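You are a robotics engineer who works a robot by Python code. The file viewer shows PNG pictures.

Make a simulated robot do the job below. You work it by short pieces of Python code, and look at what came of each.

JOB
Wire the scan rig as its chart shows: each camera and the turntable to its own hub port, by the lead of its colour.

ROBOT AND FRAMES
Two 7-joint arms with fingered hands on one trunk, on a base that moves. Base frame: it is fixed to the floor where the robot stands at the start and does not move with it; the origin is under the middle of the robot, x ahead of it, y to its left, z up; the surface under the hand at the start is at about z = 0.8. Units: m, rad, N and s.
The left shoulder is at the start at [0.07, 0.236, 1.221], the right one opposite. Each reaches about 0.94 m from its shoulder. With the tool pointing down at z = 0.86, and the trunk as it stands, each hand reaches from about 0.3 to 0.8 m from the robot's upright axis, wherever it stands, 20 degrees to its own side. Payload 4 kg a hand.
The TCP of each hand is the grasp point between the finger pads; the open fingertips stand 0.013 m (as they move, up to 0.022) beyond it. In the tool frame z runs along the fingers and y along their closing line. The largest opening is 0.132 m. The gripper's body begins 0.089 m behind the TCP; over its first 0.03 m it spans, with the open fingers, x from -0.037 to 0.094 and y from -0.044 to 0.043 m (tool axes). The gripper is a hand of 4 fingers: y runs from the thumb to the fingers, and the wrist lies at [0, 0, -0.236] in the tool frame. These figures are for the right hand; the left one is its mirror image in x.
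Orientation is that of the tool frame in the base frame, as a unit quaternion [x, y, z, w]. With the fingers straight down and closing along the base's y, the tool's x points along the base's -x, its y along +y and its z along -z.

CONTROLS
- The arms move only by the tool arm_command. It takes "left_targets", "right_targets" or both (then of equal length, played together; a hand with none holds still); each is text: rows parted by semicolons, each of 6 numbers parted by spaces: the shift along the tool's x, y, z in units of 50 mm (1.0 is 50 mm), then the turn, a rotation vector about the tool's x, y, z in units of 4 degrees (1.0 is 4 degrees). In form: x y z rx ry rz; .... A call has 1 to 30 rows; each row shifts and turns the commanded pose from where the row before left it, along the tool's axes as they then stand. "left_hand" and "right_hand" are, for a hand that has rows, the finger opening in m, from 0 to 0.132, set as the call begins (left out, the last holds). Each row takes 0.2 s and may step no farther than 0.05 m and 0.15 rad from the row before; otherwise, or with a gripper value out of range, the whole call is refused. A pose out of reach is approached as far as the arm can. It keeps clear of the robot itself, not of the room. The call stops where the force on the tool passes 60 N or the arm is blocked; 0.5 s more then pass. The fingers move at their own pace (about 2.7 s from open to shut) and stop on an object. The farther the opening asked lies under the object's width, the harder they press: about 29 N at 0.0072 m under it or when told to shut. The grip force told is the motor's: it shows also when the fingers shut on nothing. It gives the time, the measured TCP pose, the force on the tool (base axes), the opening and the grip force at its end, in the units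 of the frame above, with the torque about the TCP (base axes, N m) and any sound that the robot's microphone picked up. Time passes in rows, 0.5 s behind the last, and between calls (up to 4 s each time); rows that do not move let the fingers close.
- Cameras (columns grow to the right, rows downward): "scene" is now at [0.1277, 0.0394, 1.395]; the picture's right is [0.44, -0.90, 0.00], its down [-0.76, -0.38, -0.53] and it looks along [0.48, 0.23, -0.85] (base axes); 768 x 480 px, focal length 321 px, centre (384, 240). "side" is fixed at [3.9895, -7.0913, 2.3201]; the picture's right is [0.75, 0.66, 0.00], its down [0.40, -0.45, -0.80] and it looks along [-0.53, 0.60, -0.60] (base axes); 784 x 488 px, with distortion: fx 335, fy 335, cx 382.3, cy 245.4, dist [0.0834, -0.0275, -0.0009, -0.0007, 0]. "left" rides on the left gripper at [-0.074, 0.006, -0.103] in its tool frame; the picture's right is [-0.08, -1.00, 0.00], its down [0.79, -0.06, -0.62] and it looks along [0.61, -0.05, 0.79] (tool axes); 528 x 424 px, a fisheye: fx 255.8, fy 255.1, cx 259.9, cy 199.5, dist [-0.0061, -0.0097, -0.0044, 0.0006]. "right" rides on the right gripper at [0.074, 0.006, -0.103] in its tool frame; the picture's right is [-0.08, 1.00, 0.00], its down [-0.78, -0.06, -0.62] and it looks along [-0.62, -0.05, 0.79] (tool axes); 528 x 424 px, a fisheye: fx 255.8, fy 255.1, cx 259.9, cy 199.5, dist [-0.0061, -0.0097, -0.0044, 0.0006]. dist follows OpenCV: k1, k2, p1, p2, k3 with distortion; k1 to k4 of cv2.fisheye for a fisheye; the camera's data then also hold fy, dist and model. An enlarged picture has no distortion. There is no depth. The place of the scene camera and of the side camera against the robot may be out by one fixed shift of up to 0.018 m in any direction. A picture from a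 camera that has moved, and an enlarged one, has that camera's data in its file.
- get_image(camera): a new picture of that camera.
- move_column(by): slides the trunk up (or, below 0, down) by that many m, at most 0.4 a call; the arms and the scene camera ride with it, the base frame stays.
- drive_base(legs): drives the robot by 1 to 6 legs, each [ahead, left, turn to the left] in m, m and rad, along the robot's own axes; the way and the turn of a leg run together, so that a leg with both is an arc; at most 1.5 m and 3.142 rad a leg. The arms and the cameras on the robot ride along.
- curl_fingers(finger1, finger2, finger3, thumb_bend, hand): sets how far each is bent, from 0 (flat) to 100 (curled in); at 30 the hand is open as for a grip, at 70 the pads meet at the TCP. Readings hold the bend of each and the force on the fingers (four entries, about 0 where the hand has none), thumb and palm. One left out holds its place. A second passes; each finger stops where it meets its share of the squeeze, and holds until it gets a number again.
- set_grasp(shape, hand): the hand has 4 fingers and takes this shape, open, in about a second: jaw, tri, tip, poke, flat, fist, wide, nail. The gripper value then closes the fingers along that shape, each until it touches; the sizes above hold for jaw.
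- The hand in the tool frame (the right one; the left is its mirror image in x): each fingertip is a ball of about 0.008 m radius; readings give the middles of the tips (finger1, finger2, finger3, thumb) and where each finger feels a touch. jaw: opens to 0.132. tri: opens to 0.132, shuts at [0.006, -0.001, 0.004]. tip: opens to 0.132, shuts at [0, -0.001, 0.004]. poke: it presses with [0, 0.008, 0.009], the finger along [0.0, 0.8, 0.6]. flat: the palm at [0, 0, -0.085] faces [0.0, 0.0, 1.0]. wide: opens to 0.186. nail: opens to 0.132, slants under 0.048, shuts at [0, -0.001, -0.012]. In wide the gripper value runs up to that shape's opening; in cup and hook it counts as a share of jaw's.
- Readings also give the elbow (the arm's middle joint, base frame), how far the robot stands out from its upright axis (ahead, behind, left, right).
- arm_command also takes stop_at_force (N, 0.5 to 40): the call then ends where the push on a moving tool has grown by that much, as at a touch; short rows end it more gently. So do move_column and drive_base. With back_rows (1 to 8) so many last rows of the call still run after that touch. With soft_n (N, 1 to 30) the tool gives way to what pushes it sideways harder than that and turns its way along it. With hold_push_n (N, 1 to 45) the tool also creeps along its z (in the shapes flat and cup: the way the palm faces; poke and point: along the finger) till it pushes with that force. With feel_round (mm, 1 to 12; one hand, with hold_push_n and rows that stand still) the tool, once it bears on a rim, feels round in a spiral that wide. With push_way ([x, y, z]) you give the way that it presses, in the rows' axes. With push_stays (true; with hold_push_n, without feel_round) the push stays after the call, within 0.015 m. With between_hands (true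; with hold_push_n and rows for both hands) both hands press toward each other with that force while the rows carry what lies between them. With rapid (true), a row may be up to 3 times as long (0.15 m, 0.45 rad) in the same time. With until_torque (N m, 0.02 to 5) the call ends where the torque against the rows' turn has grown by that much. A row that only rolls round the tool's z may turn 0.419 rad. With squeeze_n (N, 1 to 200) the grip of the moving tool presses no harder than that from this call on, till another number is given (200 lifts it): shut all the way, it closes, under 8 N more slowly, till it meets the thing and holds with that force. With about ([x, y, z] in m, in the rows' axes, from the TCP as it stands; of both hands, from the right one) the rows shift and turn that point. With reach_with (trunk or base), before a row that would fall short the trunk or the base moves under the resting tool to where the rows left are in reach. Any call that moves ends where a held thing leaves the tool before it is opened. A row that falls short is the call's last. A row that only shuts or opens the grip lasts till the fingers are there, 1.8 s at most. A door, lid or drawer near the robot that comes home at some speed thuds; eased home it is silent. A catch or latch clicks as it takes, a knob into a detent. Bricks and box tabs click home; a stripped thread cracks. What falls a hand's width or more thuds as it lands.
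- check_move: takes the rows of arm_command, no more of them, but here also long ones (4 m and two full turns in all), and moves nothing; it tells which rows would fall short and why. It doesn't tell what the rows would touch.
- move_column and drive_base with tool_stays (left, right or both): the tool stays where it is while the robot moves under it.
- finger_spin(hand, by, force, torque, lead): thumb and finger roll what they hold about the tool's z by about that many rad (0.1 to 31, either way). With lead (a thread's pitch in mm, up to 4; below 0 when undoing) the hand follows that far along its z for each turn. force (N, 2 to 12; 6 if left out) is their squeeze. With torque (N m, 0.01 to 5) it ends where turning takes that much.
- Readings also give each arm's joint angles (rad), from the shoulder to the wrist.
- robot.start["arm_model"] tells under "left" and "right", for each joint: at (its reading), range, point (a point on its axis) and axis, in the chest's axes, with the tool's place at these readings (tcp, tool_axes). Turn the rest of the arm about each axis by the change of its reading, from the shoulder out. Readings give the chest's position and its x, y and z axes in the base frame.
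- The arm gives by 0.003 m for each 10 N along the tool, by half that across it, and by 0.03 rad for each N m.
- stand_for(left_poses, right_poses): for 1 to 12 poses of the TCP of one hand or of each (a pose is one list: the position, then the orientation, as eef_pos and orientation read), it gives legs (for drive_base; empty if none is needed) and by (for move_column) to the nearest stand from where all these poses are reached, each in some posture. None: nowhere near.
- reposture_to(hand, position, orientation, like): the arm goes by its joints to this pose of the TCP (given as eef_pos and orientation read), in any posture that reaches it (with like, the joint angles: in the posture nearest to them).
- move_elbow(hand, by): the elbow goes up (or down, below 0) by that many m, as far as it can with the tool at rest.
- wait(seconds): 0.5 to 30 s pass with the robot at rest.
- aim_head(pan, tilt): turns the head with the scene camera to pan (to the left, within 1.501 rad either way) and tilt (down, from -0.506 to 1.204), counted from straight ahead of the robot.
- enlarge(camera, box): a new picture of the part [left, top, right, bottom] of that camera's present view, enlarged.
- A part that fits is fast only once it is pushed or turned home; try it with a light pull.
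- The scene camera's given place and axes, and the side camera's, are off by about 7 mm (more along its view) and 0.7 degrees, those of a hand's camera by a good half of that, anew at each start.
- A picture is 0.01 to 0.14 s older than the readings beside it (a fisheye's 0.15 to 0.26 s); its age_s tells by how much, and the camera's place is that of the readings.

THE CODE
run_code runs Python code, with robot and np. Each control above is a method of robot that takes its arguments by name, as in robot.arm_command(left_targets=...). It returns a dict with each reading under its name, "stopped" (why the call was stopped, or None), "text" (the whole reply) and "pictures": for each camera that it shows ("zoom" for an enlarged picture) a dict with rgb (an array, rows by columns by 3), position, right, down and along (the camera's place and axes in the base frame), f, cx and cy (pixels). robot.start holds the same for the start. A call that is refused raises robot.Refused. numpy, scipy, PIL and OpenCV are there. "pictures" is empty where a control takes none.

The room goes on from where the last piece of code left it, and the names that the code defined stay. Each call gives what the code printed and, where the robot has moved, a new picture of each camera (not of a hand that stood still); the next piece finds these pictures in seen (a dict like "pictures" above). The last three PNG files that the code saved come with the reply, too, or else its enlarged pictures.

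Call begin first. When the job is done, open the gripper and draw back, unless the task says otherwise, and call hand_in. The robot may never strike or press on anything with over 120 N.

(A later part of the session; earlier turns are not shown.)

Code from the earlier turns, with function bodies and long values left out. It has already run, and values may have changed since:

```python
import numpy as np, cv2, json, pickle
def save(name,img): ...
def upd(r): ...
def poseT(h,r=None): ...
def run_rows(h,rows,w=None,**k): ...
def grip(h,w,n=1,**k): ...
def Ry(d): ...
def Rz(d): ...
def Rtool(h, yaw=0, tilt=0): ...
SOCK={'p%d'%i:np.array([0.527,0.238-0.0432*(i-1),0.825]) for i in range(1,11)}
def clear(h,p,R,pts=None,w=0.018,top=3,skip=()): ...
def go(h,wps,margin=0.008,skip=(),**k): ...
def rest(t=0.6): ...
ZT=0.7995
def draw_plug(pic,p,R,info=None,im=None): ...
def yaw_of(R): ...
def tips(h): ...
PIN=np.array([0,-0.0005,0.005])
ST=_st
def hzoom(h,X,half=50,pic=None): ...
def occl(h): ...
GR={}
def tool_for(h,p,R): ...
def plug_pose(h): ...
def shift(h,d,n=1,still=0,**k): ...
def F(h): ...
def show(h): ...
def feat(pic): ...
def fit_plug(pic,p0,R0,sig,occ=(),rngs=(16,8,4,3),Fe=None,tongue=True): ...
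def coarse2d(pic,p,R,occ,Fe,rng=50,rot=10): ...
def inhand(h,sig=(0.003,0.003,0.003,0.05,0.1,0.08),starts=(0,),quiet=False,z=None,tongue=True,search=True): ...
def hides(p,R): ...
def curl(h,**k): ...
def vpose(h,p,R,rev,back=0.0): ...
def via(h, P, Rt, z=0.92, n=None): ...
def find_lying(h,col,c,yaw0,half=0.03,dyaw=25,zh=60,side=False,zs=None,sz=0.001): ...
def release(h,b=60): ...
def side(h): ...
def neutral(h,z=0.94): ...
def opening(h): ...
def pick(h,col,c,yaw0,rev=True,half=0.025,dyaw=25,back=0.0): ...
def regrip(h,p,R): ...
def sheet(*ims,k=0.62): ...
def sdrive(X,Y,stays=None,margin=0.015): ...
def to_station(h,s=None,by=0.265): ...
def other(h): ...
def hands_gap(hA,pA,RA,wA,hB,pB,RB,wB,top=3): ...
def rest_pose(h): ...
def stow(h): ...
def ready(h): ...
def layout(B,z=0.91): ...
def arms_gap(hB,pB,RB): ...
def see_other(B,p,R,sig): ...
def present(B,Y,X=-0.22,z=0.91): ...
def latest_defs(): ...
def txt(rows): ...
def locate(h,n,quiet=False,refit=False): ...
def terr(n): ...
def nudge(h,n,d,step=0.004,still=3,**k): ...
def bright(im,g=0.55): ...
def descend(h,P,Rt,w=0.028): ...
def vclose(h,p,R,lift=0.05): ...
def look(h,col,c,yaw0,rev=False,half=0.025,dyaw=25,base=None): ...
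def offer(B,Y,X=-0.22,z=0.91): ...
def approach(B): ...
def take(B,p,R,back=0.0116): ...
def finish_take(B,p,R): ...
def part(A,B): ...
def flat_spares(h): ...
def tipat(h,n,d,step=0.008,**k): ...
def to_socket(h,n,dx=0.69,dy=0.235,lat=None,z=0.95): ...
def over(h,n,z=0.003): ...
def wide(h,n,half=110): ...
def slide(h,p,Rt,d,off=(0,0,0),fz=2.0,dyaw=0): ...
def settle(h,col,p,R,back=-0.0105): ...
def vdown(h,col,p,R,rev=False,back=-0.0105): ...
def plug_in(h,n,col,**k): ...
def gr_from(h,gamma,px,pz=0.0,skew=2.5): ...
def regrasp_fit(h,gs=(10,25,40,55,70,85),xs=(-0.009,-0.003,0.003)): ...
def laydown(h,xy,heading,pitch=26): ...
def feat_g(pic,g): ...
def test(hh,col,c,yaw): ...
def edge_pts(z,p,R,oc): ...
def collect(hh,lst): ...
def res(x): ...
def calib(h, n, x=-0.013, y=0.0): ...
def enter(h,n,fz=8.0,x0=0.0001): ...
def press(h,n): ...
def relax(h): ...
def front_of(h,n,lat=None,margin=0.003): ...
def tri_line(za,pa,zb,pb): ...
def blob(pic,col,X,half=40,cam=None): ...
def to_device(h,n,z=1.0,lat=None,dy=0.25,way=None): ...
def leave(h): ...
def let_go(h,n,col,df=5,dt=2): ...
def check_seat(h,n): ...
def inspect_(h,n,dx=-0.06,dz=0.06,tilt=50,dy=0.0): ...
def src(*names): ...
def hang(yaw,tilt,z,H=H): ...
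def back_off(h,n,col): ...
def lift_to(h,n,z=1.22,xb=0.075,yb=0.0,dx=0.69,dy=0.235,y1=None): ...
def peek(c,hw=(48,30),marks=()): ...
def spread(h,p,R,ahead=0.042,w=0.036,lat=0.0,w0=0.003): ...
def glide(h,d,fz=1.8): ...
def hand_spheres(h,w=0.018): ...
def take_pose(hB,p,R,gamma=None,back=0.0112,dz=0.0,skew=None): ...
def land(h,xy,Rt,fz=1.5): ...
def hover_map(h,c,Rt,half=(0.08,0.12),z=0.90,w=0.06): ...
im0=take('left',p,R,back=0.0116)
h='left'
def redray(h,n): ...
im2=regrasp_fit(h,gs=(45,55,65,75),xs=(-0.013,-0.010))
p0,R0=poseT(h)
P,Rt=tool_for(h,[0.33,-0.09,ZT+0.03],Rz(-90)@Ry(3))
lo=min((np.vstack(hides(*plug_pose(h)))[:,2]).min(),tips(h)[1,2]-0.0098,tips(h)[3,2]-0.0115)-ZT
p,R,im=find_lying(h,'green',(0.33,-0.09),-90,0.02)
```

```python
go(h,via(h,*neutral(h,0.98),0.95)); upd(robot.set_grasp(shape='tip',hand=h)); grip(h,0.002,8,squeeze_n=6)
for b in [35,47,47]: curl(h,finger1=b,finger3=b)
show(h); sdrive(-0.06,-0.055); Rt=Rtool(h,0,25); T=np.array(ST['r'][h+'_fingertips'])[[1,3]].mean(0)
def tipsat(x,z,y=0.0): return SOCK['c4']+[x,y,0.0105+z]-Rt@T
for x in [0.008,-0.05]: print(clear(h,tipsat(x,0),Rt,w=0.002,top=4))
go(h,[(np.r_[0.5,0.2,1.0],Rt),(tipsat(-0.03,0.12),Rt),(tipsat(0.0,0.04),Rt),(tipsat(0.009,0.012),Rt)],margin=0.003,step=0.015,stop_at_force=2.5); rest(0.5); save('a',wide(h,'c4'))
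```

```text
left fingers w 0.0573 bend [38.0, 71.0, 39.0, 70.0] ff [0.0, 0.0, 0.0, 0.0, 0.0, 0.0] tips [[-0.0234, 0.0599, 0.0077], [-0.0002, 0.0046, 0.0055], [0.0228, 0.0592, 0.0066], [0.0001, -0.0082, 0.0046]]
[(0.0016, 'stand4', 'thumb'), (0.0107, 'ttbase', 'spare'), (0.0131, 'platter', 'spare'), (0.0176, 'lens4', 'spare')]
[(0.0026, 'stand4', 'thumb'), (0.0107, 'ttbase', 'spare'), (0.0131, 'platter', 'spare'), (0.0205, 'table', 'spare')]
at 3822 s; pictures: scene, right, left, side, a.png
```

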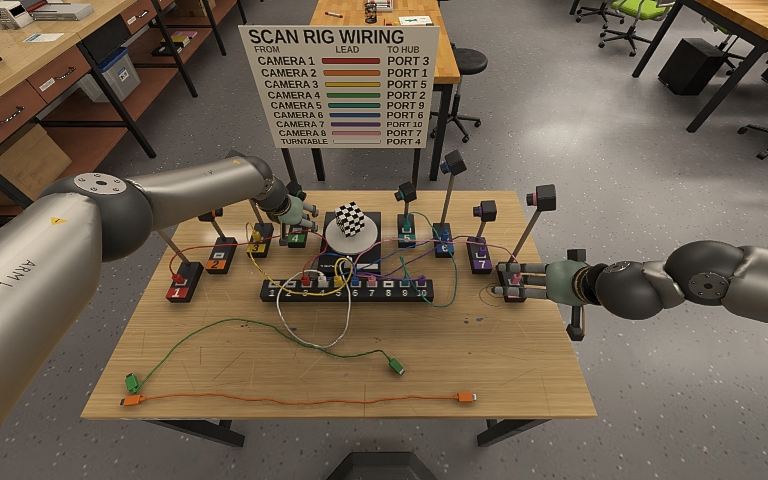

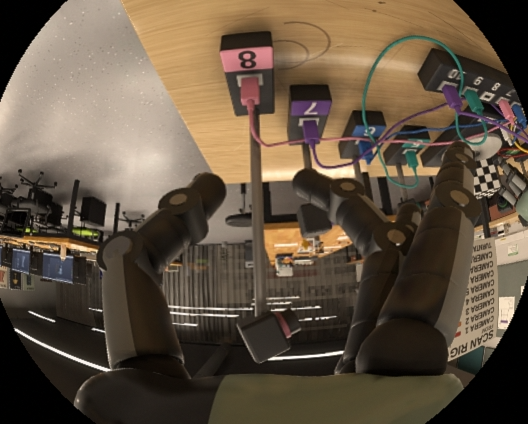

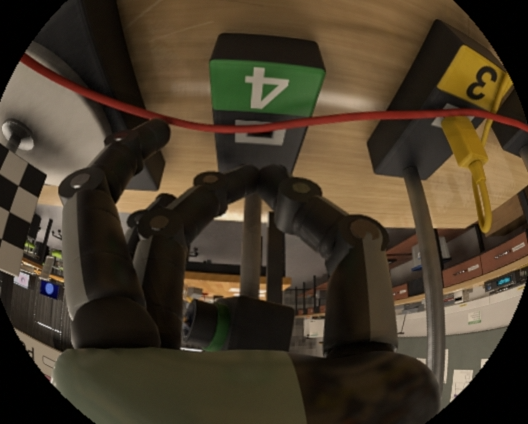

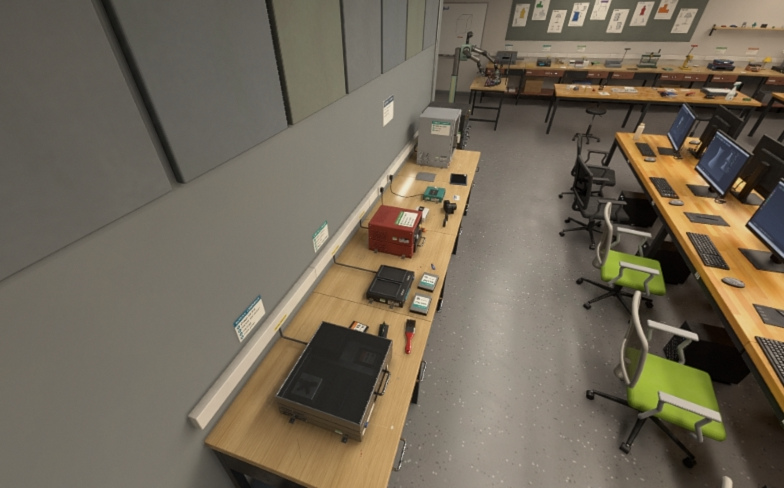

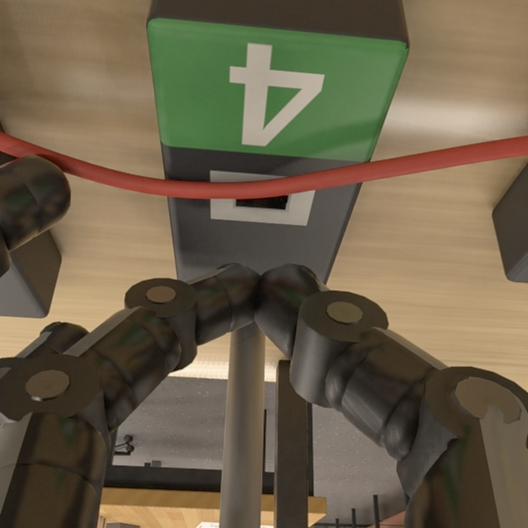

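```python
shift(h,[0.003,0,-0.008],4,2,stop_at_force=3)
for i in range(10):
    if F(h)[2]>1.0: break
    shift(h,[0,0,-0.0007],1,2)
print((tips(h)[[1,3]]-SOCK['c4']).round(4),F(h).round(1)); shift(h,[0,0,0.0012],1,2); print(F(h).round(1))
for k in range(4):
    r=shift(h,[-0.016,0,0],4,1,stop_at_force=2.5); print(F(h).round(1),r['stopped'],end=' ')
    if r['stopped']: break
i1=wide(h,'c4',120)
if not r['stopped']: r=shift(h,[-0.006,0,-0.008],4,2,stop_at_force=2.5)
i2=wide(h,'c4',120); shift(h,[0.004,0,0.04],6,2,stop_at_force=2.5); rest(2); sheet(i1,i2,wide(h,'c4',120),k=0.75)
```

```text
[[ 0.0131 -0.0057  0.0105]
 [ 0.0125  0.0068  0.0127]] [0.3 0.3 1.8]
[ 0.7 -0.5  0.8]
[-0.2 -0.6  0.3] None [ 0.5 -0.   0.7] None [-0.4 -0.   0.5] None [ 0.5 -0.8  0.6] None
at 3841 s; pictures: scene, left, side, a.png
```

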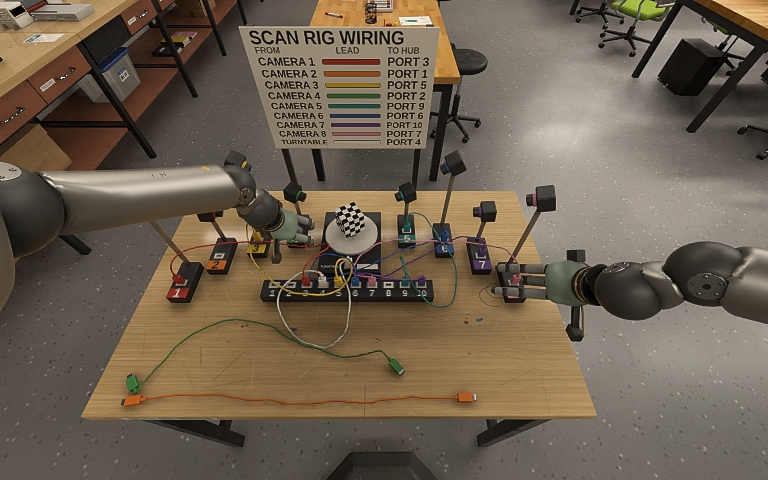

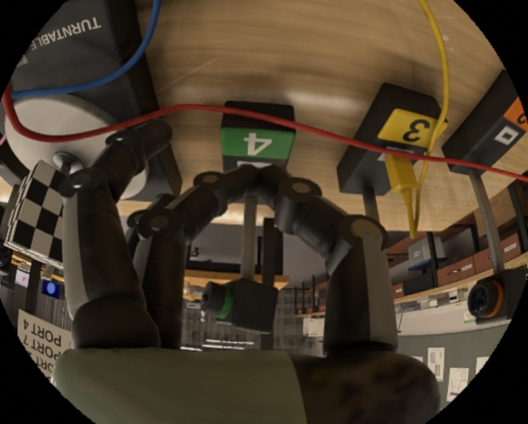

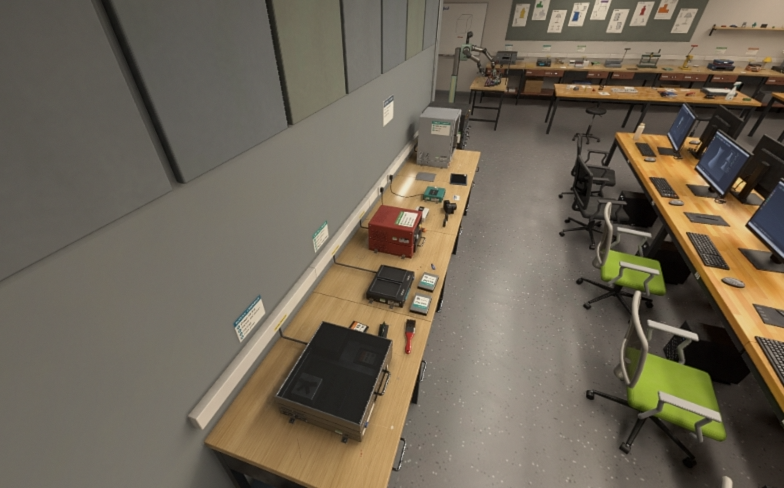

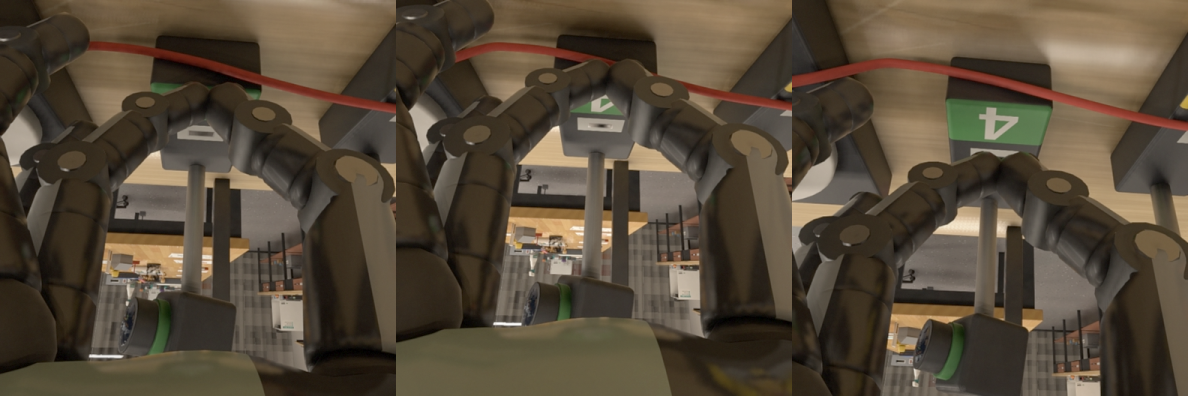

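```python
r=shift(h,[-0.01,0,0.09],9,1,stop_at_force=2); print(r['stopped']); i0=wide(h,'c4',130); leave(h)
A='right'; col='green'
p,R,im=look(A,col,(0.322,-0.086),-131,half=0.025)
p,R,im1=vdown(A,col,p,R,back=-0.0112); im2=vclose(A,p,R); sheet(i0,im1,im2,k=0.7)
```

```text
None
green p [ 0.3231 -0.085   0.8089] yaw -132.4 inl 0.79 score 0.69
green p [ 0.3212 -0.0853  0.8078] yaw -132.8 inl 0.76 score 0.66
green p [ 0.3216 -0.0868  0.8081] yaw -132.7 inl 0.70 score 0.59
green p [ 0.3211 -0.0856  0.8084] yaw -133.0 inl 0.64 score 0.56
green p [ 0.3212 -0.0847  0.808 ] yaw -132.6 inl 0.66 score 0.57
down: heights [9.  9.8] ff [0.0, 4.9, 0.0, 0.0, 2.3, 0.1] F [-0.5 -0.9  7. ] tips in plug [[10.6, -22.3, 1.1], [10.7, 22.1, 1.1]]
inhand: pinch in plug [ 9.8  1.  -0.8] gamma 86.4 change [1.3 1.5 3.7] [ 1.   2.8 -1. ] inl 0.64 score 0.51
inhand: pinch in plug [ 9.6  1.4 -0.6] gamma 81.6 change [ 0.3 -0.4  0.5] [1.8 4.9 0.5] inl 0.89 score 0.79
ff [0.0, 14.5, 0.1, 0.1, 14.3, 0.0] open 0.0140 F [-0.   0.1  0.2]
at 3886 s; pictures: scene, right, left, side, a.png
```

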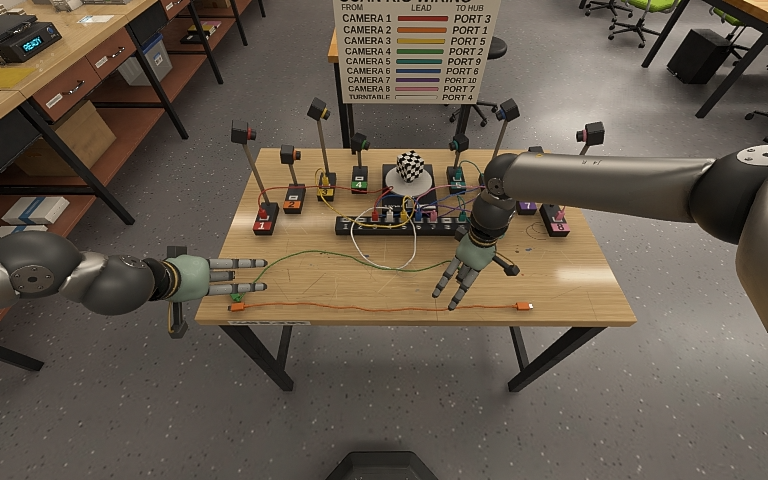

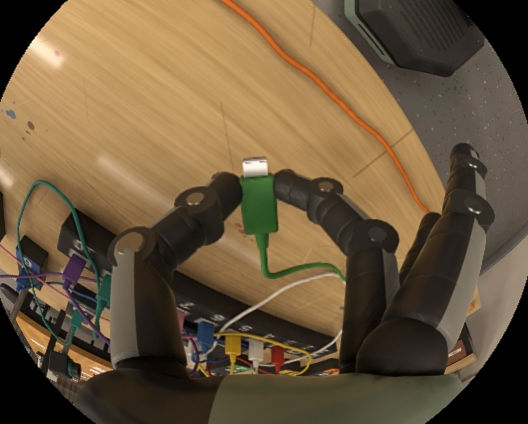

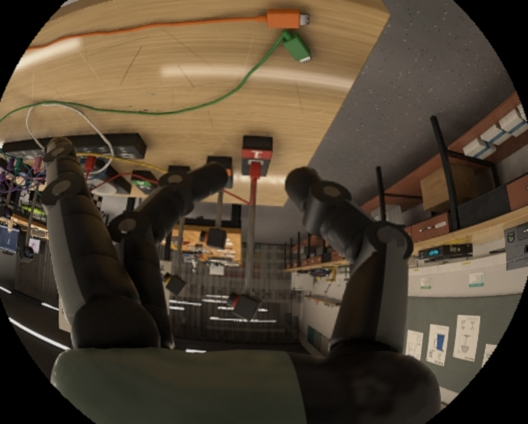

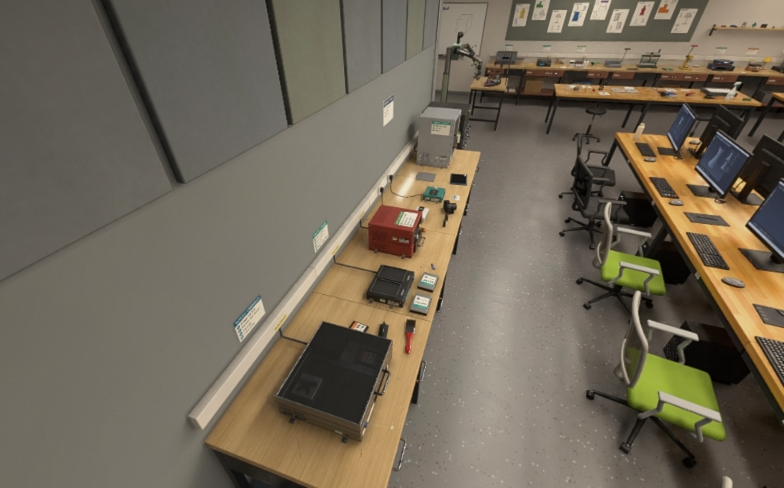

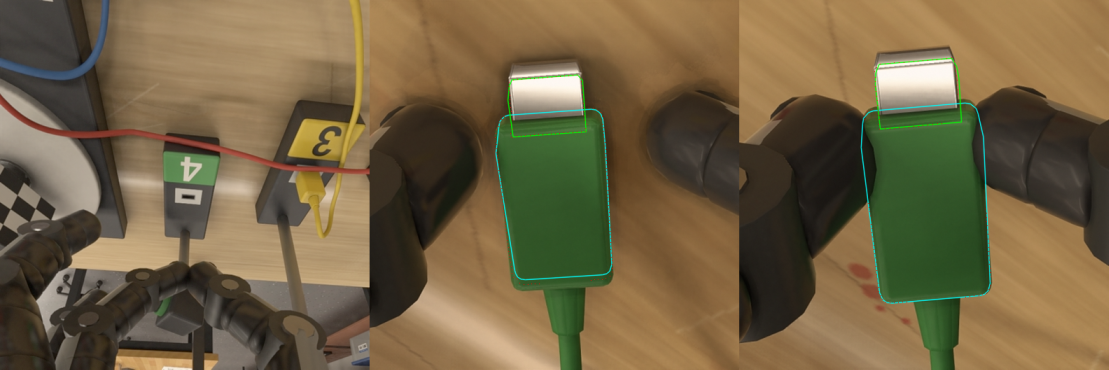

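```python
im2=regrasp_fit(A,gs=(65,75,85),xs=(0.008,0.012))
pa,Ra=poseT(A); go(A,[(np.r_[pa[0],pa[1],0.92],Ra)],stop_at_force=2)
im0=offer('left',-0.06,z=0.92); p,R,im=approach('left'); sheet(im2,im0,im,k=0.7)
```

```text
0.95 65 0.008 [9.3 1.2 2.9] gamma 69.0
0.94 85 0.008 [9.2 1.2 2.9] gamma 69.0
0.94 75 0.008 [9.3 1.2 2.9] gamma 69.1
0.75 65 0.012 [11.5  1.1  3.7] gamma 65.7
inhand: pinch in plug [9.1 1.2 3. ] gamma 67.9 change [ 0.1 -0.1  0.1] [0.5 1.1 0.1] inl 0.99 score 0.92
[(('palm', 'cam'), -0.029), (('wrist', 'cam'), -0.0236), (('finger', 'thumb'), 0.0011), (('thumb', 'finger'), 0.0025)]
Traceback (most recent call last):
  File "code290", line 3, in <module>
    im0=offer('left',-0.06,z=0.92); p,R,im=approach('left'); sheet(im2,im0,im,k=0.7)
                                           ~~~~~~~~^^^^^^^^
Bad: hands too near
at 3894 s; pictures: scene, right, left, side, 4237_zoom.png, 4244_zoom.png
```

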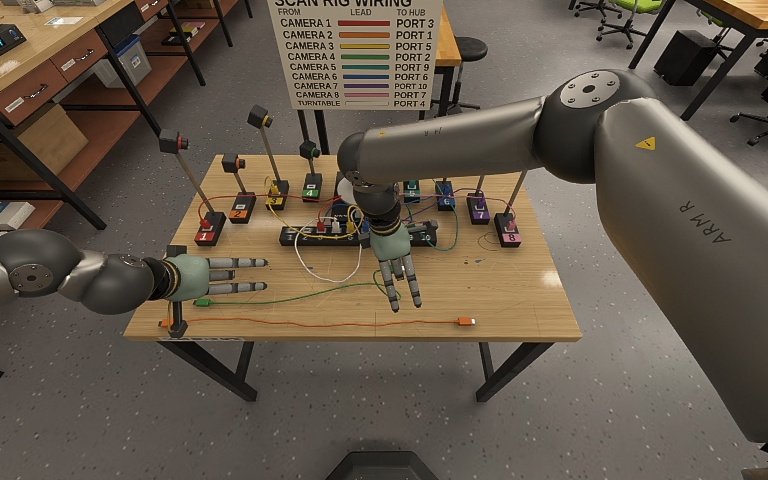

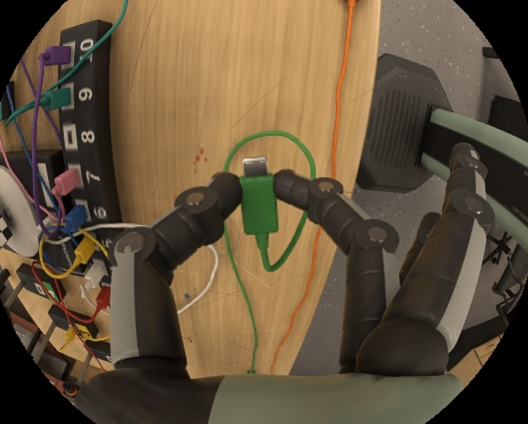

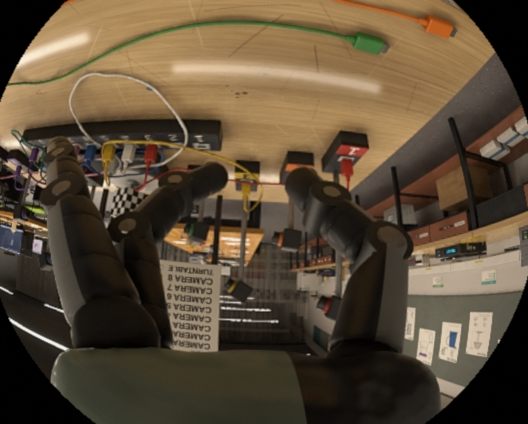

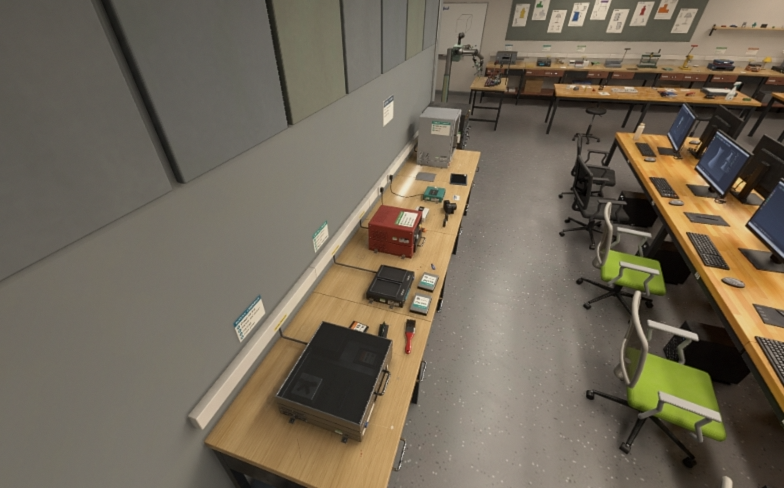

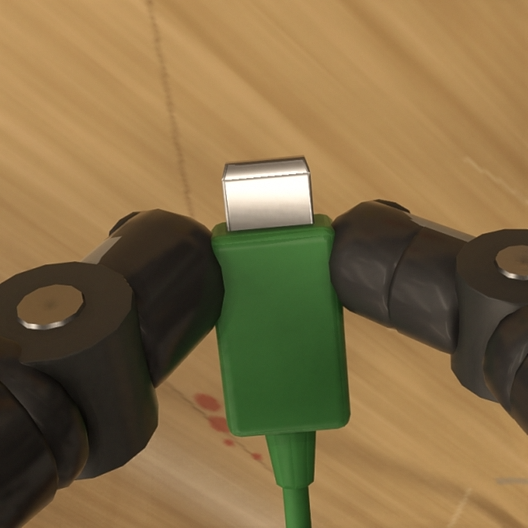

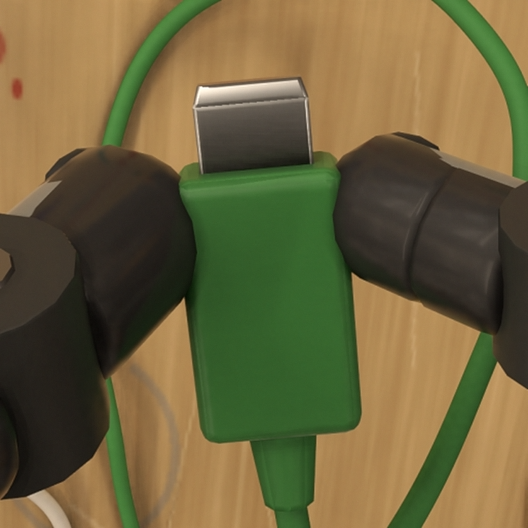

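```python
flat_spares(A); G=GR[A]; GR[A]=gr_from(A,90,0.0095,0.003,0); P,Rt=tool_for(A,[0.36,-0.17,ZT+0.05],Rz(-90)@Ry(30)); GR[A]=G
go(A,[(P+[0,0,0.04],Rt),(P,Rt)],step=0.015,margin=0.004)
lo=np.vstack(hides(*plug_pose(A)))[:,2].min()-ZT; print('low',lo,tips(A)[:,2]-ZT)
shift(A,[0,0,-(lo-0.003)],5,2,stop_at_force=3)
for i in range(12):
    shift(A,[0,0.0004,-0.001],1,2); f=F(A)[2]; print(round(f,1),end=' ')
    if f>1.0 and i>=2:
        im=inhand(A,search=False,sig=(0.001,0.001,0.001,0.03,0.15,0.03)); a=GR[A][1][:,0]; g=np.degrees(np.arctan2(abs(a[0]),a[2])); print((tips(A)[:,2]-ZT).round(4))
        if g>88 or f>7: break
shift(A,[0,0,0.04],5,2); rest(0.5); im=regrasp_fit(A,gs=(75,85,95),xs=(0.008,0.011)); save('a',im); show(A)
```

```text
low 0.03347141816531907 [0.0518 0.0475 0.0726 0.0492]
0.2 -0.1 -0.3 0.5 1.5 inhand: pinch in plug [9.1 1.3 2. ] gamma 70.4 change [ 0.1 -0.   0.6] [ 0.5 -2.5 -0.2] inl 0.96 score 0.91
[0.0176 0.0134 0.0384 0.0151]
3.3 inhand: pinch in plug [9.2 1.3 1.9] gamma 73.5 change [-0.1  0.1 -0.5] [-0.4 -3.1 -0.3] inl 0.97 score 0.92
[0.0168 0.0126 0.0376 0.0143]
5.3 inhand: pinch in plug [9.4 1.2 1.9] gamma 76.8 change [-0.1  0.1 -0.5] [-0.4 -3.3 -0.4] inl 1.00 score 0.90
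[0.0168 0.0126 0.0376 0.0143]
5.9 inhand: pinch in plug [9.4 1.2 1.7] gamma 77.8 change [ 0. -0.  0.] [-0.5 -1.   0.2] inl 0.98 score 0.87
[0.0166 0.0122 0.0374 0.0137]
5.8 inhand: pinch in plug [9.4 1.3 1.7] gamma 78.4 change [ 0.  0. -0.] [-0.2 -0.5 -0.3] inl 0.98 score 0.88
[0.0165 0.0122 0.0373 0.0136]
8.4 inhand: pinch in plug [9.4 1.4 1.7] gamma 79.0 change [ 0.  -0.1 -0.1] [ 0.1 -0.7 -0.1] inl 0.89 score 0.85
[0.0149 0.0106 0.0357 0.012 ]
0.95 75 0.008 [9.2 1.2 2.5] gamma 70.3
0.94 95 0.008 [9.3 1.2 2.7] gamma 70.2
0.94 85 0.008 [9.3 1.2 2.6] gamma 70.1
0.81 95 0.011 [9.8 1.2 0.8] gamma 78.4
right fingers w 0.1068 bend [2.0, 67.0, 4.0, 65.0] ff [0.0, 15.4, 0.0, 0.1, 15.4, 0.1] tips [[0.0223, 0.1024, -0.0121], [-0.0003, 0.0129, 0.0052], [-0.0228, 0.1004, -0.0103], [0.0005, -0.0164, 0.0029]]
at 3908 s; pictures: scene, right, side, a.png
```

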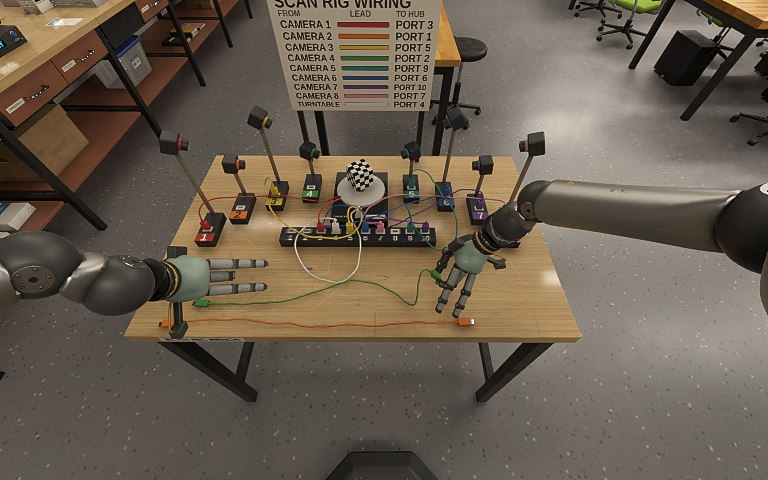

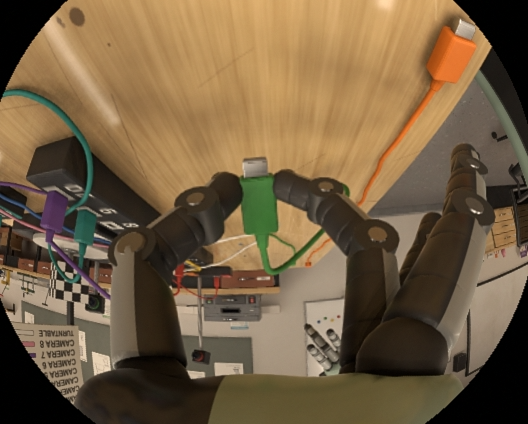

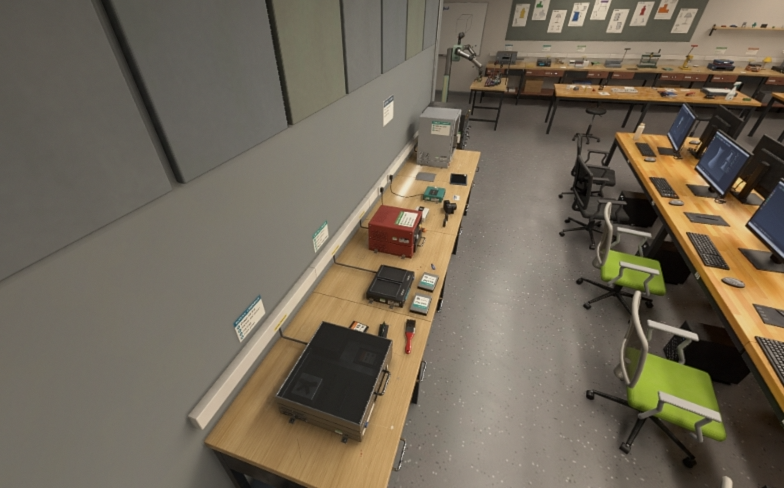

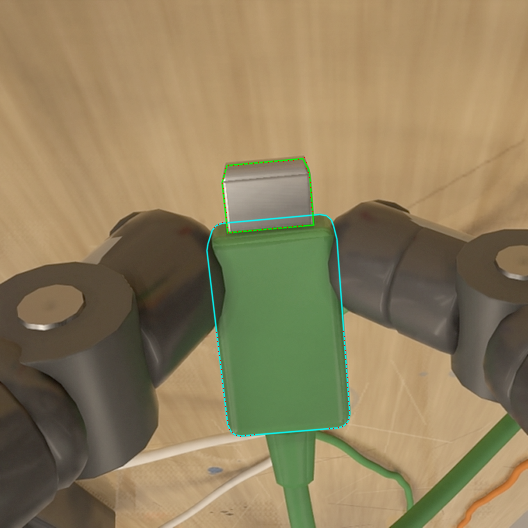

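```python
def gam(h): a=GR[h][1][:,0]; return np.degrees(np.arctan2(abs(a[0]),a[2]))
lo=np.vstack(hides(*plug_pose(A)))[:,2].min()-ZT; shift(A,[0,0,-(lo-0.002)],5,2,stop_at_force=3)
for i in range(8):
    if F(A)[2]>1.5: break
    shift(A,[0,0,-0.0008],1,2)
grip(A,0.0,4,squeeze_n=5); show(A); print(F(A).round(1))
for i in range(8):
    shift(A,[0,0.0008,-0.0007],1,3); f=F(A)[2]; im=inhand(A,search=False,sig=(0.001,0.001,0.001,0.03,0.15,0.03)); print(round(f,1),(tips(A)[:,2]-ZT).round(4))
    if gam(A)>92 or f>5 or tips(A)[1,2]-ZT<0.0095: break
grip(A,0.0,4,squeeze_n=16); shift(A,[0,0,0.04],5,2); rest(0.5); im=regrasp_fit(A,gs=(75,85,95),xs=(0.008,0.011)); save('a',im); show(A)
```

```text
right tip w 0.0146 bend [7.0, 67.0, 11.0, 65.0] ff [0.3, 5.2, 0.0, 0.0, 5.5, 0.0] tips [[0.0229, 0.097, -0.0063], [-0.0004, 0.0138, 0.0047], [-0.0236, 0.0924, -0.004], [-0.0005, -0.0186, 0.0033]]
[-0.5  0.1  3.4]
inhand: pinch in plug [9.4 0.8 2.6] gamma 75.8 change [ 0.2  0.5 -0.9] [-0.7 -5.5 -0.9] inl 0.99 score 0.92
4.1 [0.0116 0.0129 0.0321 0.0142]
inhand: pinch in plug [9.3 0.9 2.4] gamma 78.0 change [ 0.2 -0.1 -0.2] [ 0.  -2.3 -0.1] inl 0.98 score 0.88
6.2 [0.0103 0.0116 0.0308 0.013 ]
0.89 75 0.011 [9.5 0.7 2.7] gamma 74.8
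0.88 75 0.008 [9.4 0.7 2.8] gamma 74.6
0.88 85 0.008 [9.5 0.7 2.8] gamma 74.7
0.86 85 0.011 [9.5 0.7 2.8] gamma 74.8
right tip w 0.0145 bend [26.0, 67.0, 26.0, 65.0] ff [0.0, 14.5, 0.0, 0.0, 14.4, 0.0] tips [[0.0231, 0.0783, 0.0025], [-0.0006, 0.0128, 0.0054], [-0.0222, 0.0779, 0.0035], [-0.0008, -0.0174, 0.0032]]
at 3920 s; pictures: scene, right, side, a.png
```

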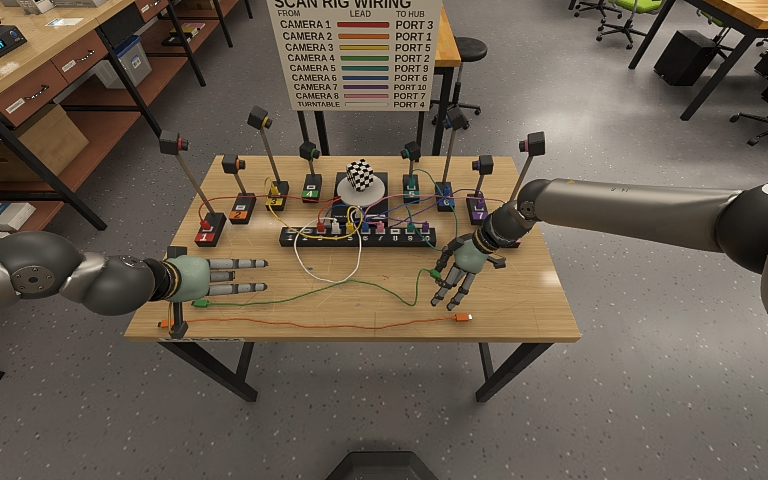

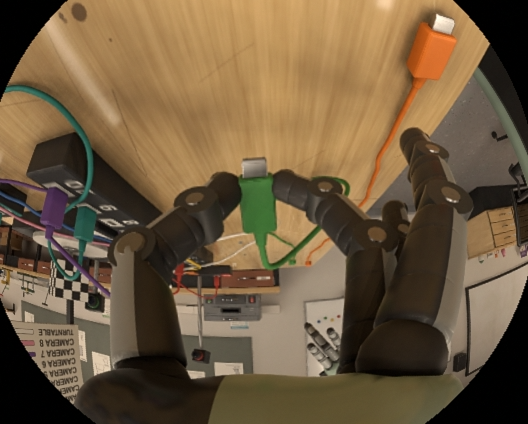

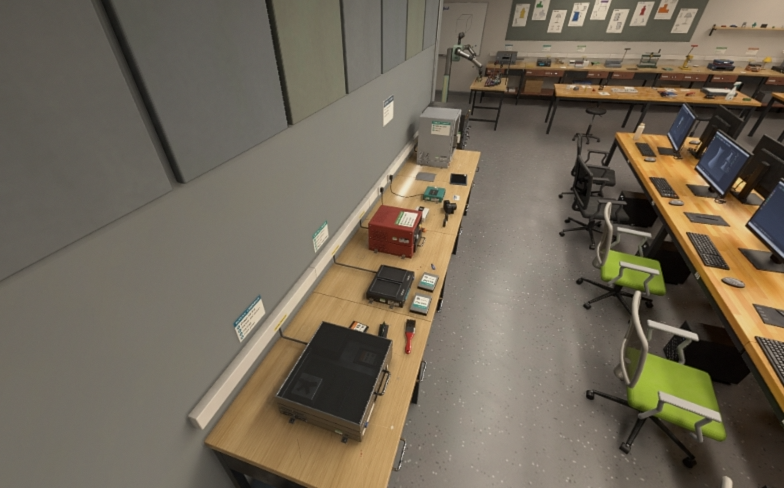

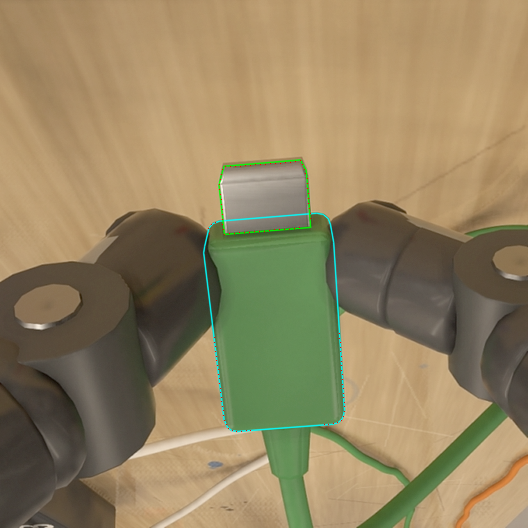

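```python
flat_spares(A); show(A)
def tilt_pose(t,xy,zp):
    Rt=Rz(-90)@Ry(t)@gr_from(A,90,0.0095,0.003,0)[1].T; return np.r_[xy,ZT+zp]-Rt@PIN,Rt
xy=np.array([0.385,-0.18]); go(A,[tilt_pose(12,xy,0.05),tilt_pose(12,xy,0.025)],step=0.012,margin=0.004)
lo=np.vstack(hides(*plug_pose(A)))[:,2].min()-ZT; shift(A,[0,0,-(lo-0.002)],5,2,stop_at_force=3)
for i in range(8):
    if F(A)[2]>1.5: break
    shift(A,[0,0,-0.0008],1,2)
grip(A,None,2,squeeze_n=6); show(A); print(F(A).round(1),(tips(A)[:,2]-ZT).round(4))
for i in range(6):
    r=run_rows(A,[np.r_[0,0,0,poseT(A)[1].T@np.array([1.0,0,0])*0.5]]*2+[np.zeros(6)]*2,about=[0,0,0.005]); f=F(A)[2]
    im=inhand(A,search=False,sig=(0.001,0.001,0.001,0.03,0.15,0.03),quiet=True); print('gamma %.1f F %.1f'%(gam(A),f),(tips(A)[:,2]-ZT).round(4),poseT(A)[1][:,2].round(2))
    if gam(A)>93 or f>7: break
grip(A,None,2,squeeze_n=16); show(A); shift(A,[0,0,0.04],5,2); rest(0.5); im=regrasp_fit(A,gs=(75,85,95),xs=(0.008,0.011)); save('a',im); show(A)
```

```text
right fingers w 0.1087 bend [1.0, 67.0, 3.0, 65.0] ff [0.1, 14.5, 0.1, 0.0, 14.5, 0.0] tips [[0.0228, 0.103, -0.0121], [-0.0006, 0.0128, 0.0054], [-0.0228, 0.1008, -0.0099], [-0.0008, -0.0174, 0.0032]]
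right fingers w 0.1071 bend [2.0, 67.0, 2.0, 65.0] ff [0.0, 8.7, 0.0, 0.0, 11.0, 0.0] tips [[0.0229, 0.1016, -0.0121], [-0.0002, 0.0131, 0.0051], [-0.0225, 0.102, -0.0124], [-0.0008, -0.0174, 0.0032]]
[-0.2  0.3  2.1] [0.0242 0.0116 0.0341 0.0133]
gamma 74.8 F 4.0 [0.0224 0.0116 0.0352 0.0134] [-0.01  0.28 -0.96]
gamma 75.5 F 4.6 [0.0199 0.0112 0.0365 0.0131] [-0.01  0.34 -0.94]
gamma 77.1 F 4.5 [0.0184 0.0113 0.0379 0.0131] [-0.01  0.41 -0.91]
gamma 80.2 F 4.1 [0.0156 0.011  0.0379 0.0129] [-0.    0.47 -0.88]
gamma 82.8 F 3.9 [0.0134 0.0111 0.0387 0.013 ] [-0.    0.53 -0.85]
gamma 84.6 F 4.6 [0.0122 0.011  0.0398 0.0126] [-0.01  0.59 -0.81]
right fingers w 0.1086 bend [1.0, 67.0, 0.0, 65.0] ff [0.2, 6.0, 0.0, 0.0, 7.5, 0.1] tips [[0.0238, 0.1032, -0.0131], [-0.0002, 0.0131, 0.0051], [-0.023, 0.1029, -0.013], [-0.0008, -0.0174, 0.0032]]
0.84 75 0.008 [9.3 0.6 3.2] gamma 77.9
0.84 95 0.008 [9.4 0.6 3.2] gamma 78.1
0.84 85 0.008 [9.3 0.6 3.3] gamma 77.8
0.81 85 0.011 [9.4 0.7 2.4] gamma 80.5
right fingers w 0.1096 bend [1.0, 67.0, 0.0, 65.0] ff [0.0, 5.2, 0.0, 0.0, 5.1, 0.0] tips [[0.0238, 0.1032, -0.0131], [0.0001, 0.0127, 0.0051], [-0.023, 0.1029, -0.013], [-0.0004, -0.0179, 0.0038]]
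at 3937 s; pictures: scene, right, side, a.png
```

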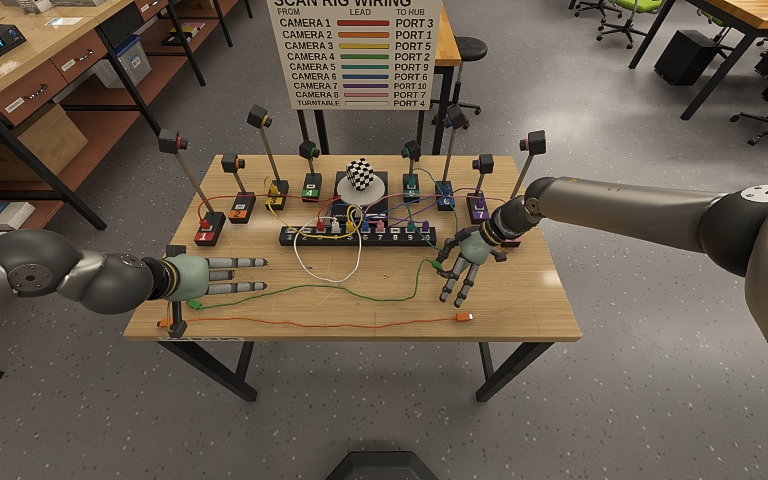

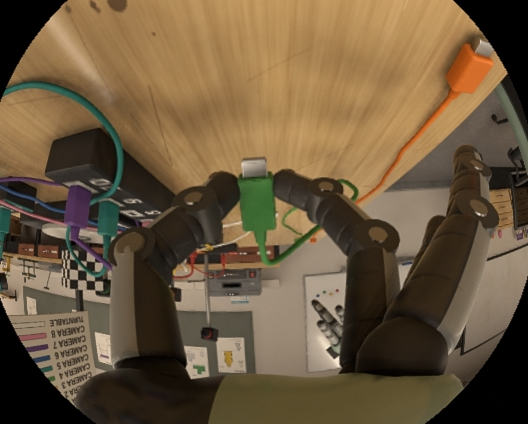

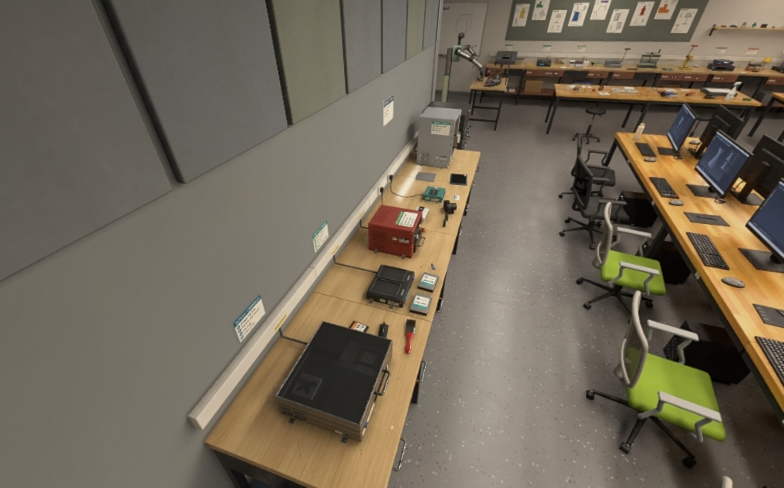

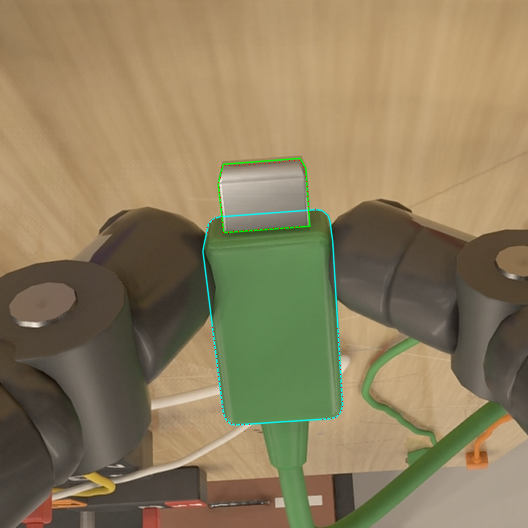

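```python
xy=np.array([0.385,-0.17]); go(A,[tilt_pose(5,xy,0.04),tilt_pose(0,xy,0.022)],step=0.008,rstep=0.06,margin=0.004)
lo=np.vstack(hides(*plug_pose(A)))[:,2].min()-ZT; shift(A,[0,0,-(lo-0.002)],5,2,stop_at_force=3)
for i in range(10):
    if F(A)[2]>4: break
    shift(A,[0,0,-0.0008],1,2)
p,R=plug_pose(A); print(p,F(A).round(1),(tips(A)[:,2]-ZT).round(4))
release(A,61); shift(A,[0,0,0.006],2,2); rest(1)
def fit_tilted(h,p,yaw,pitches=(0,10,20)):
    z=hzoom(h,p,60); Fe=feat(z); oc=occl(h); out=[]
    for t in pitches:
        zc=ZT+max(0.006*np.cos(np.radians(t))+0.015*np.sin(np.radians(t)),0.002+0.0235*np.sin(np.radians(t)))
        p0=np.r_[p[:2],zc]; R0=Rz(yaw)@Ry(t); p1,R1=coarse2d(z,p0,R0,oc,Fe); o=z['position']; p0=o+(p1-o)*(zc-o[2])/(p1[2]-o[2])
        p1,R1,info=fit_plug(z,p0,Rz(yaw_of(R1))@Ry(t),[0.003,0.003,0.001,0.03,0.08,0.1],oc,Fe=Fe,rngs=(12,7,4,3)); out.append((info['score'],p1,R1,info))
        print(t,'score %.2f'%info['score'],p1,'yaw %.1f pitch %.1f'%(yaw_of(R1),-np.degrees(np.arcsin(R1[2,0]))))
    s,p1,R1,info=max(out,key=lambda o:o[0]); ST['score']=s; return p1,R1,draw_plug(z,p1,R1,info)
p,R,im=fit_tilted(A,p,-90); save('a',im)
```

```text
[ 0.3849 -0.1566  0.8079] [0.  1.1 4.1] [0.028  0.0095 0.0283 0.0109]
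  > stopped in row 2 (right hand): the held thing left the tool
0 score 0.42 [ 0.3827 -0.162   0.8047] yaw -71.5 pitch -3.3
10 score 0.27 [ 0.3822 -0.1624  0.8081] yaw -72.9 pitch 5.5
20 score 0.24 [ 0.3817 -0.1633  0.8114] yaw -71.5 pitch 17.6
at 3948 s; pictures: scene, right, side, a.png
```

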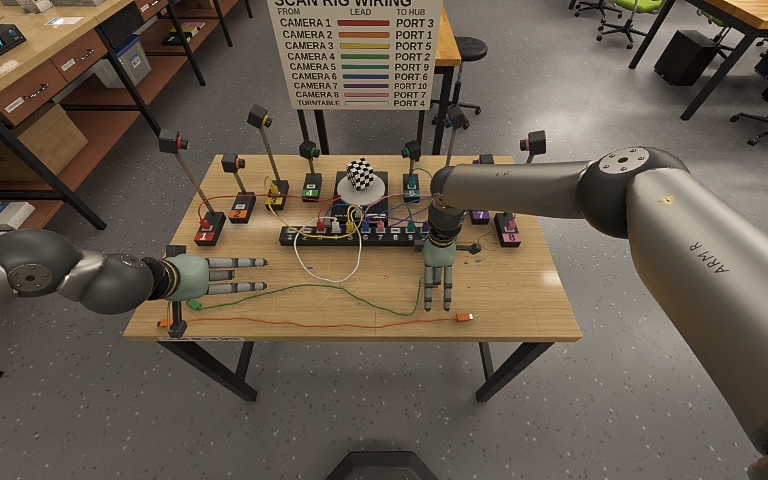

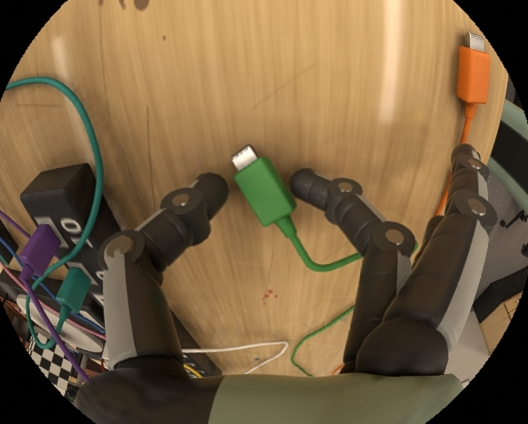

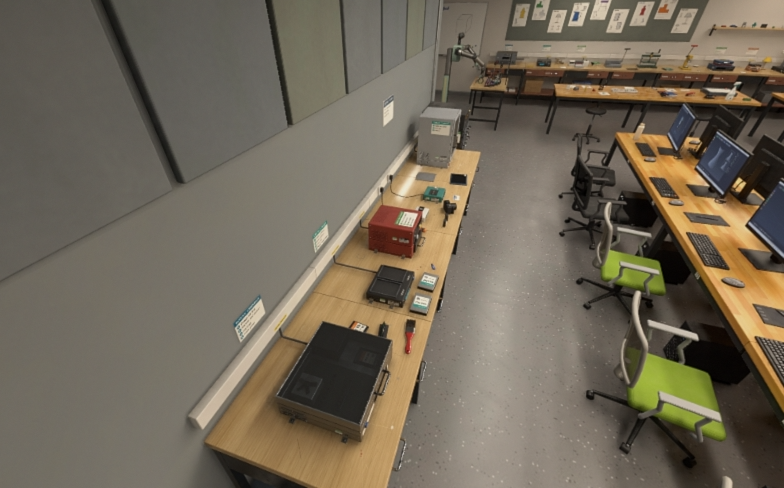

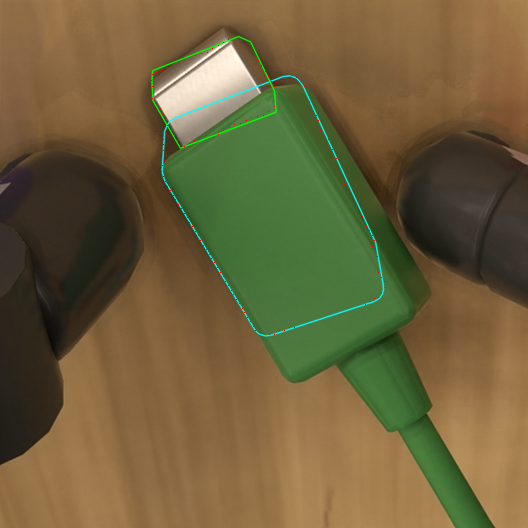

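```python
shift(A,[0,0,0.04],4,2); P,Rt=vpose(A,np.array([0.383,-0.158,0]),Rz(-60),False); go(A,[(P+[0,0,0.045],Rt)]); rest(0.5)
p,R,im=fit_tilted(A,np.array([0.383,-0.156,0.81]),-58,(0,10,20,28)); save('a',im); save('b',peek([0.37,-0.12,0.81],(48,30)))
```

```text
0 score 0.75 [ 0.3826 -0.1704  0.8052] yaw -47.2 pitch -0.3
10 score 0.23 [ 0.3805 -0.1638  0.8084] yaw -63.9 pitch 8.8
20 score 0.22 [ 0.3809 -0.1642  0.8104] yaw -64.7 pitch 18.6
28 score 0.22 [ 0.3817 -0.1656  0.8126] yaw -64.8 pitch 27.2
at 3951 s; pictures: scene, right, side, a.png, b.png
```

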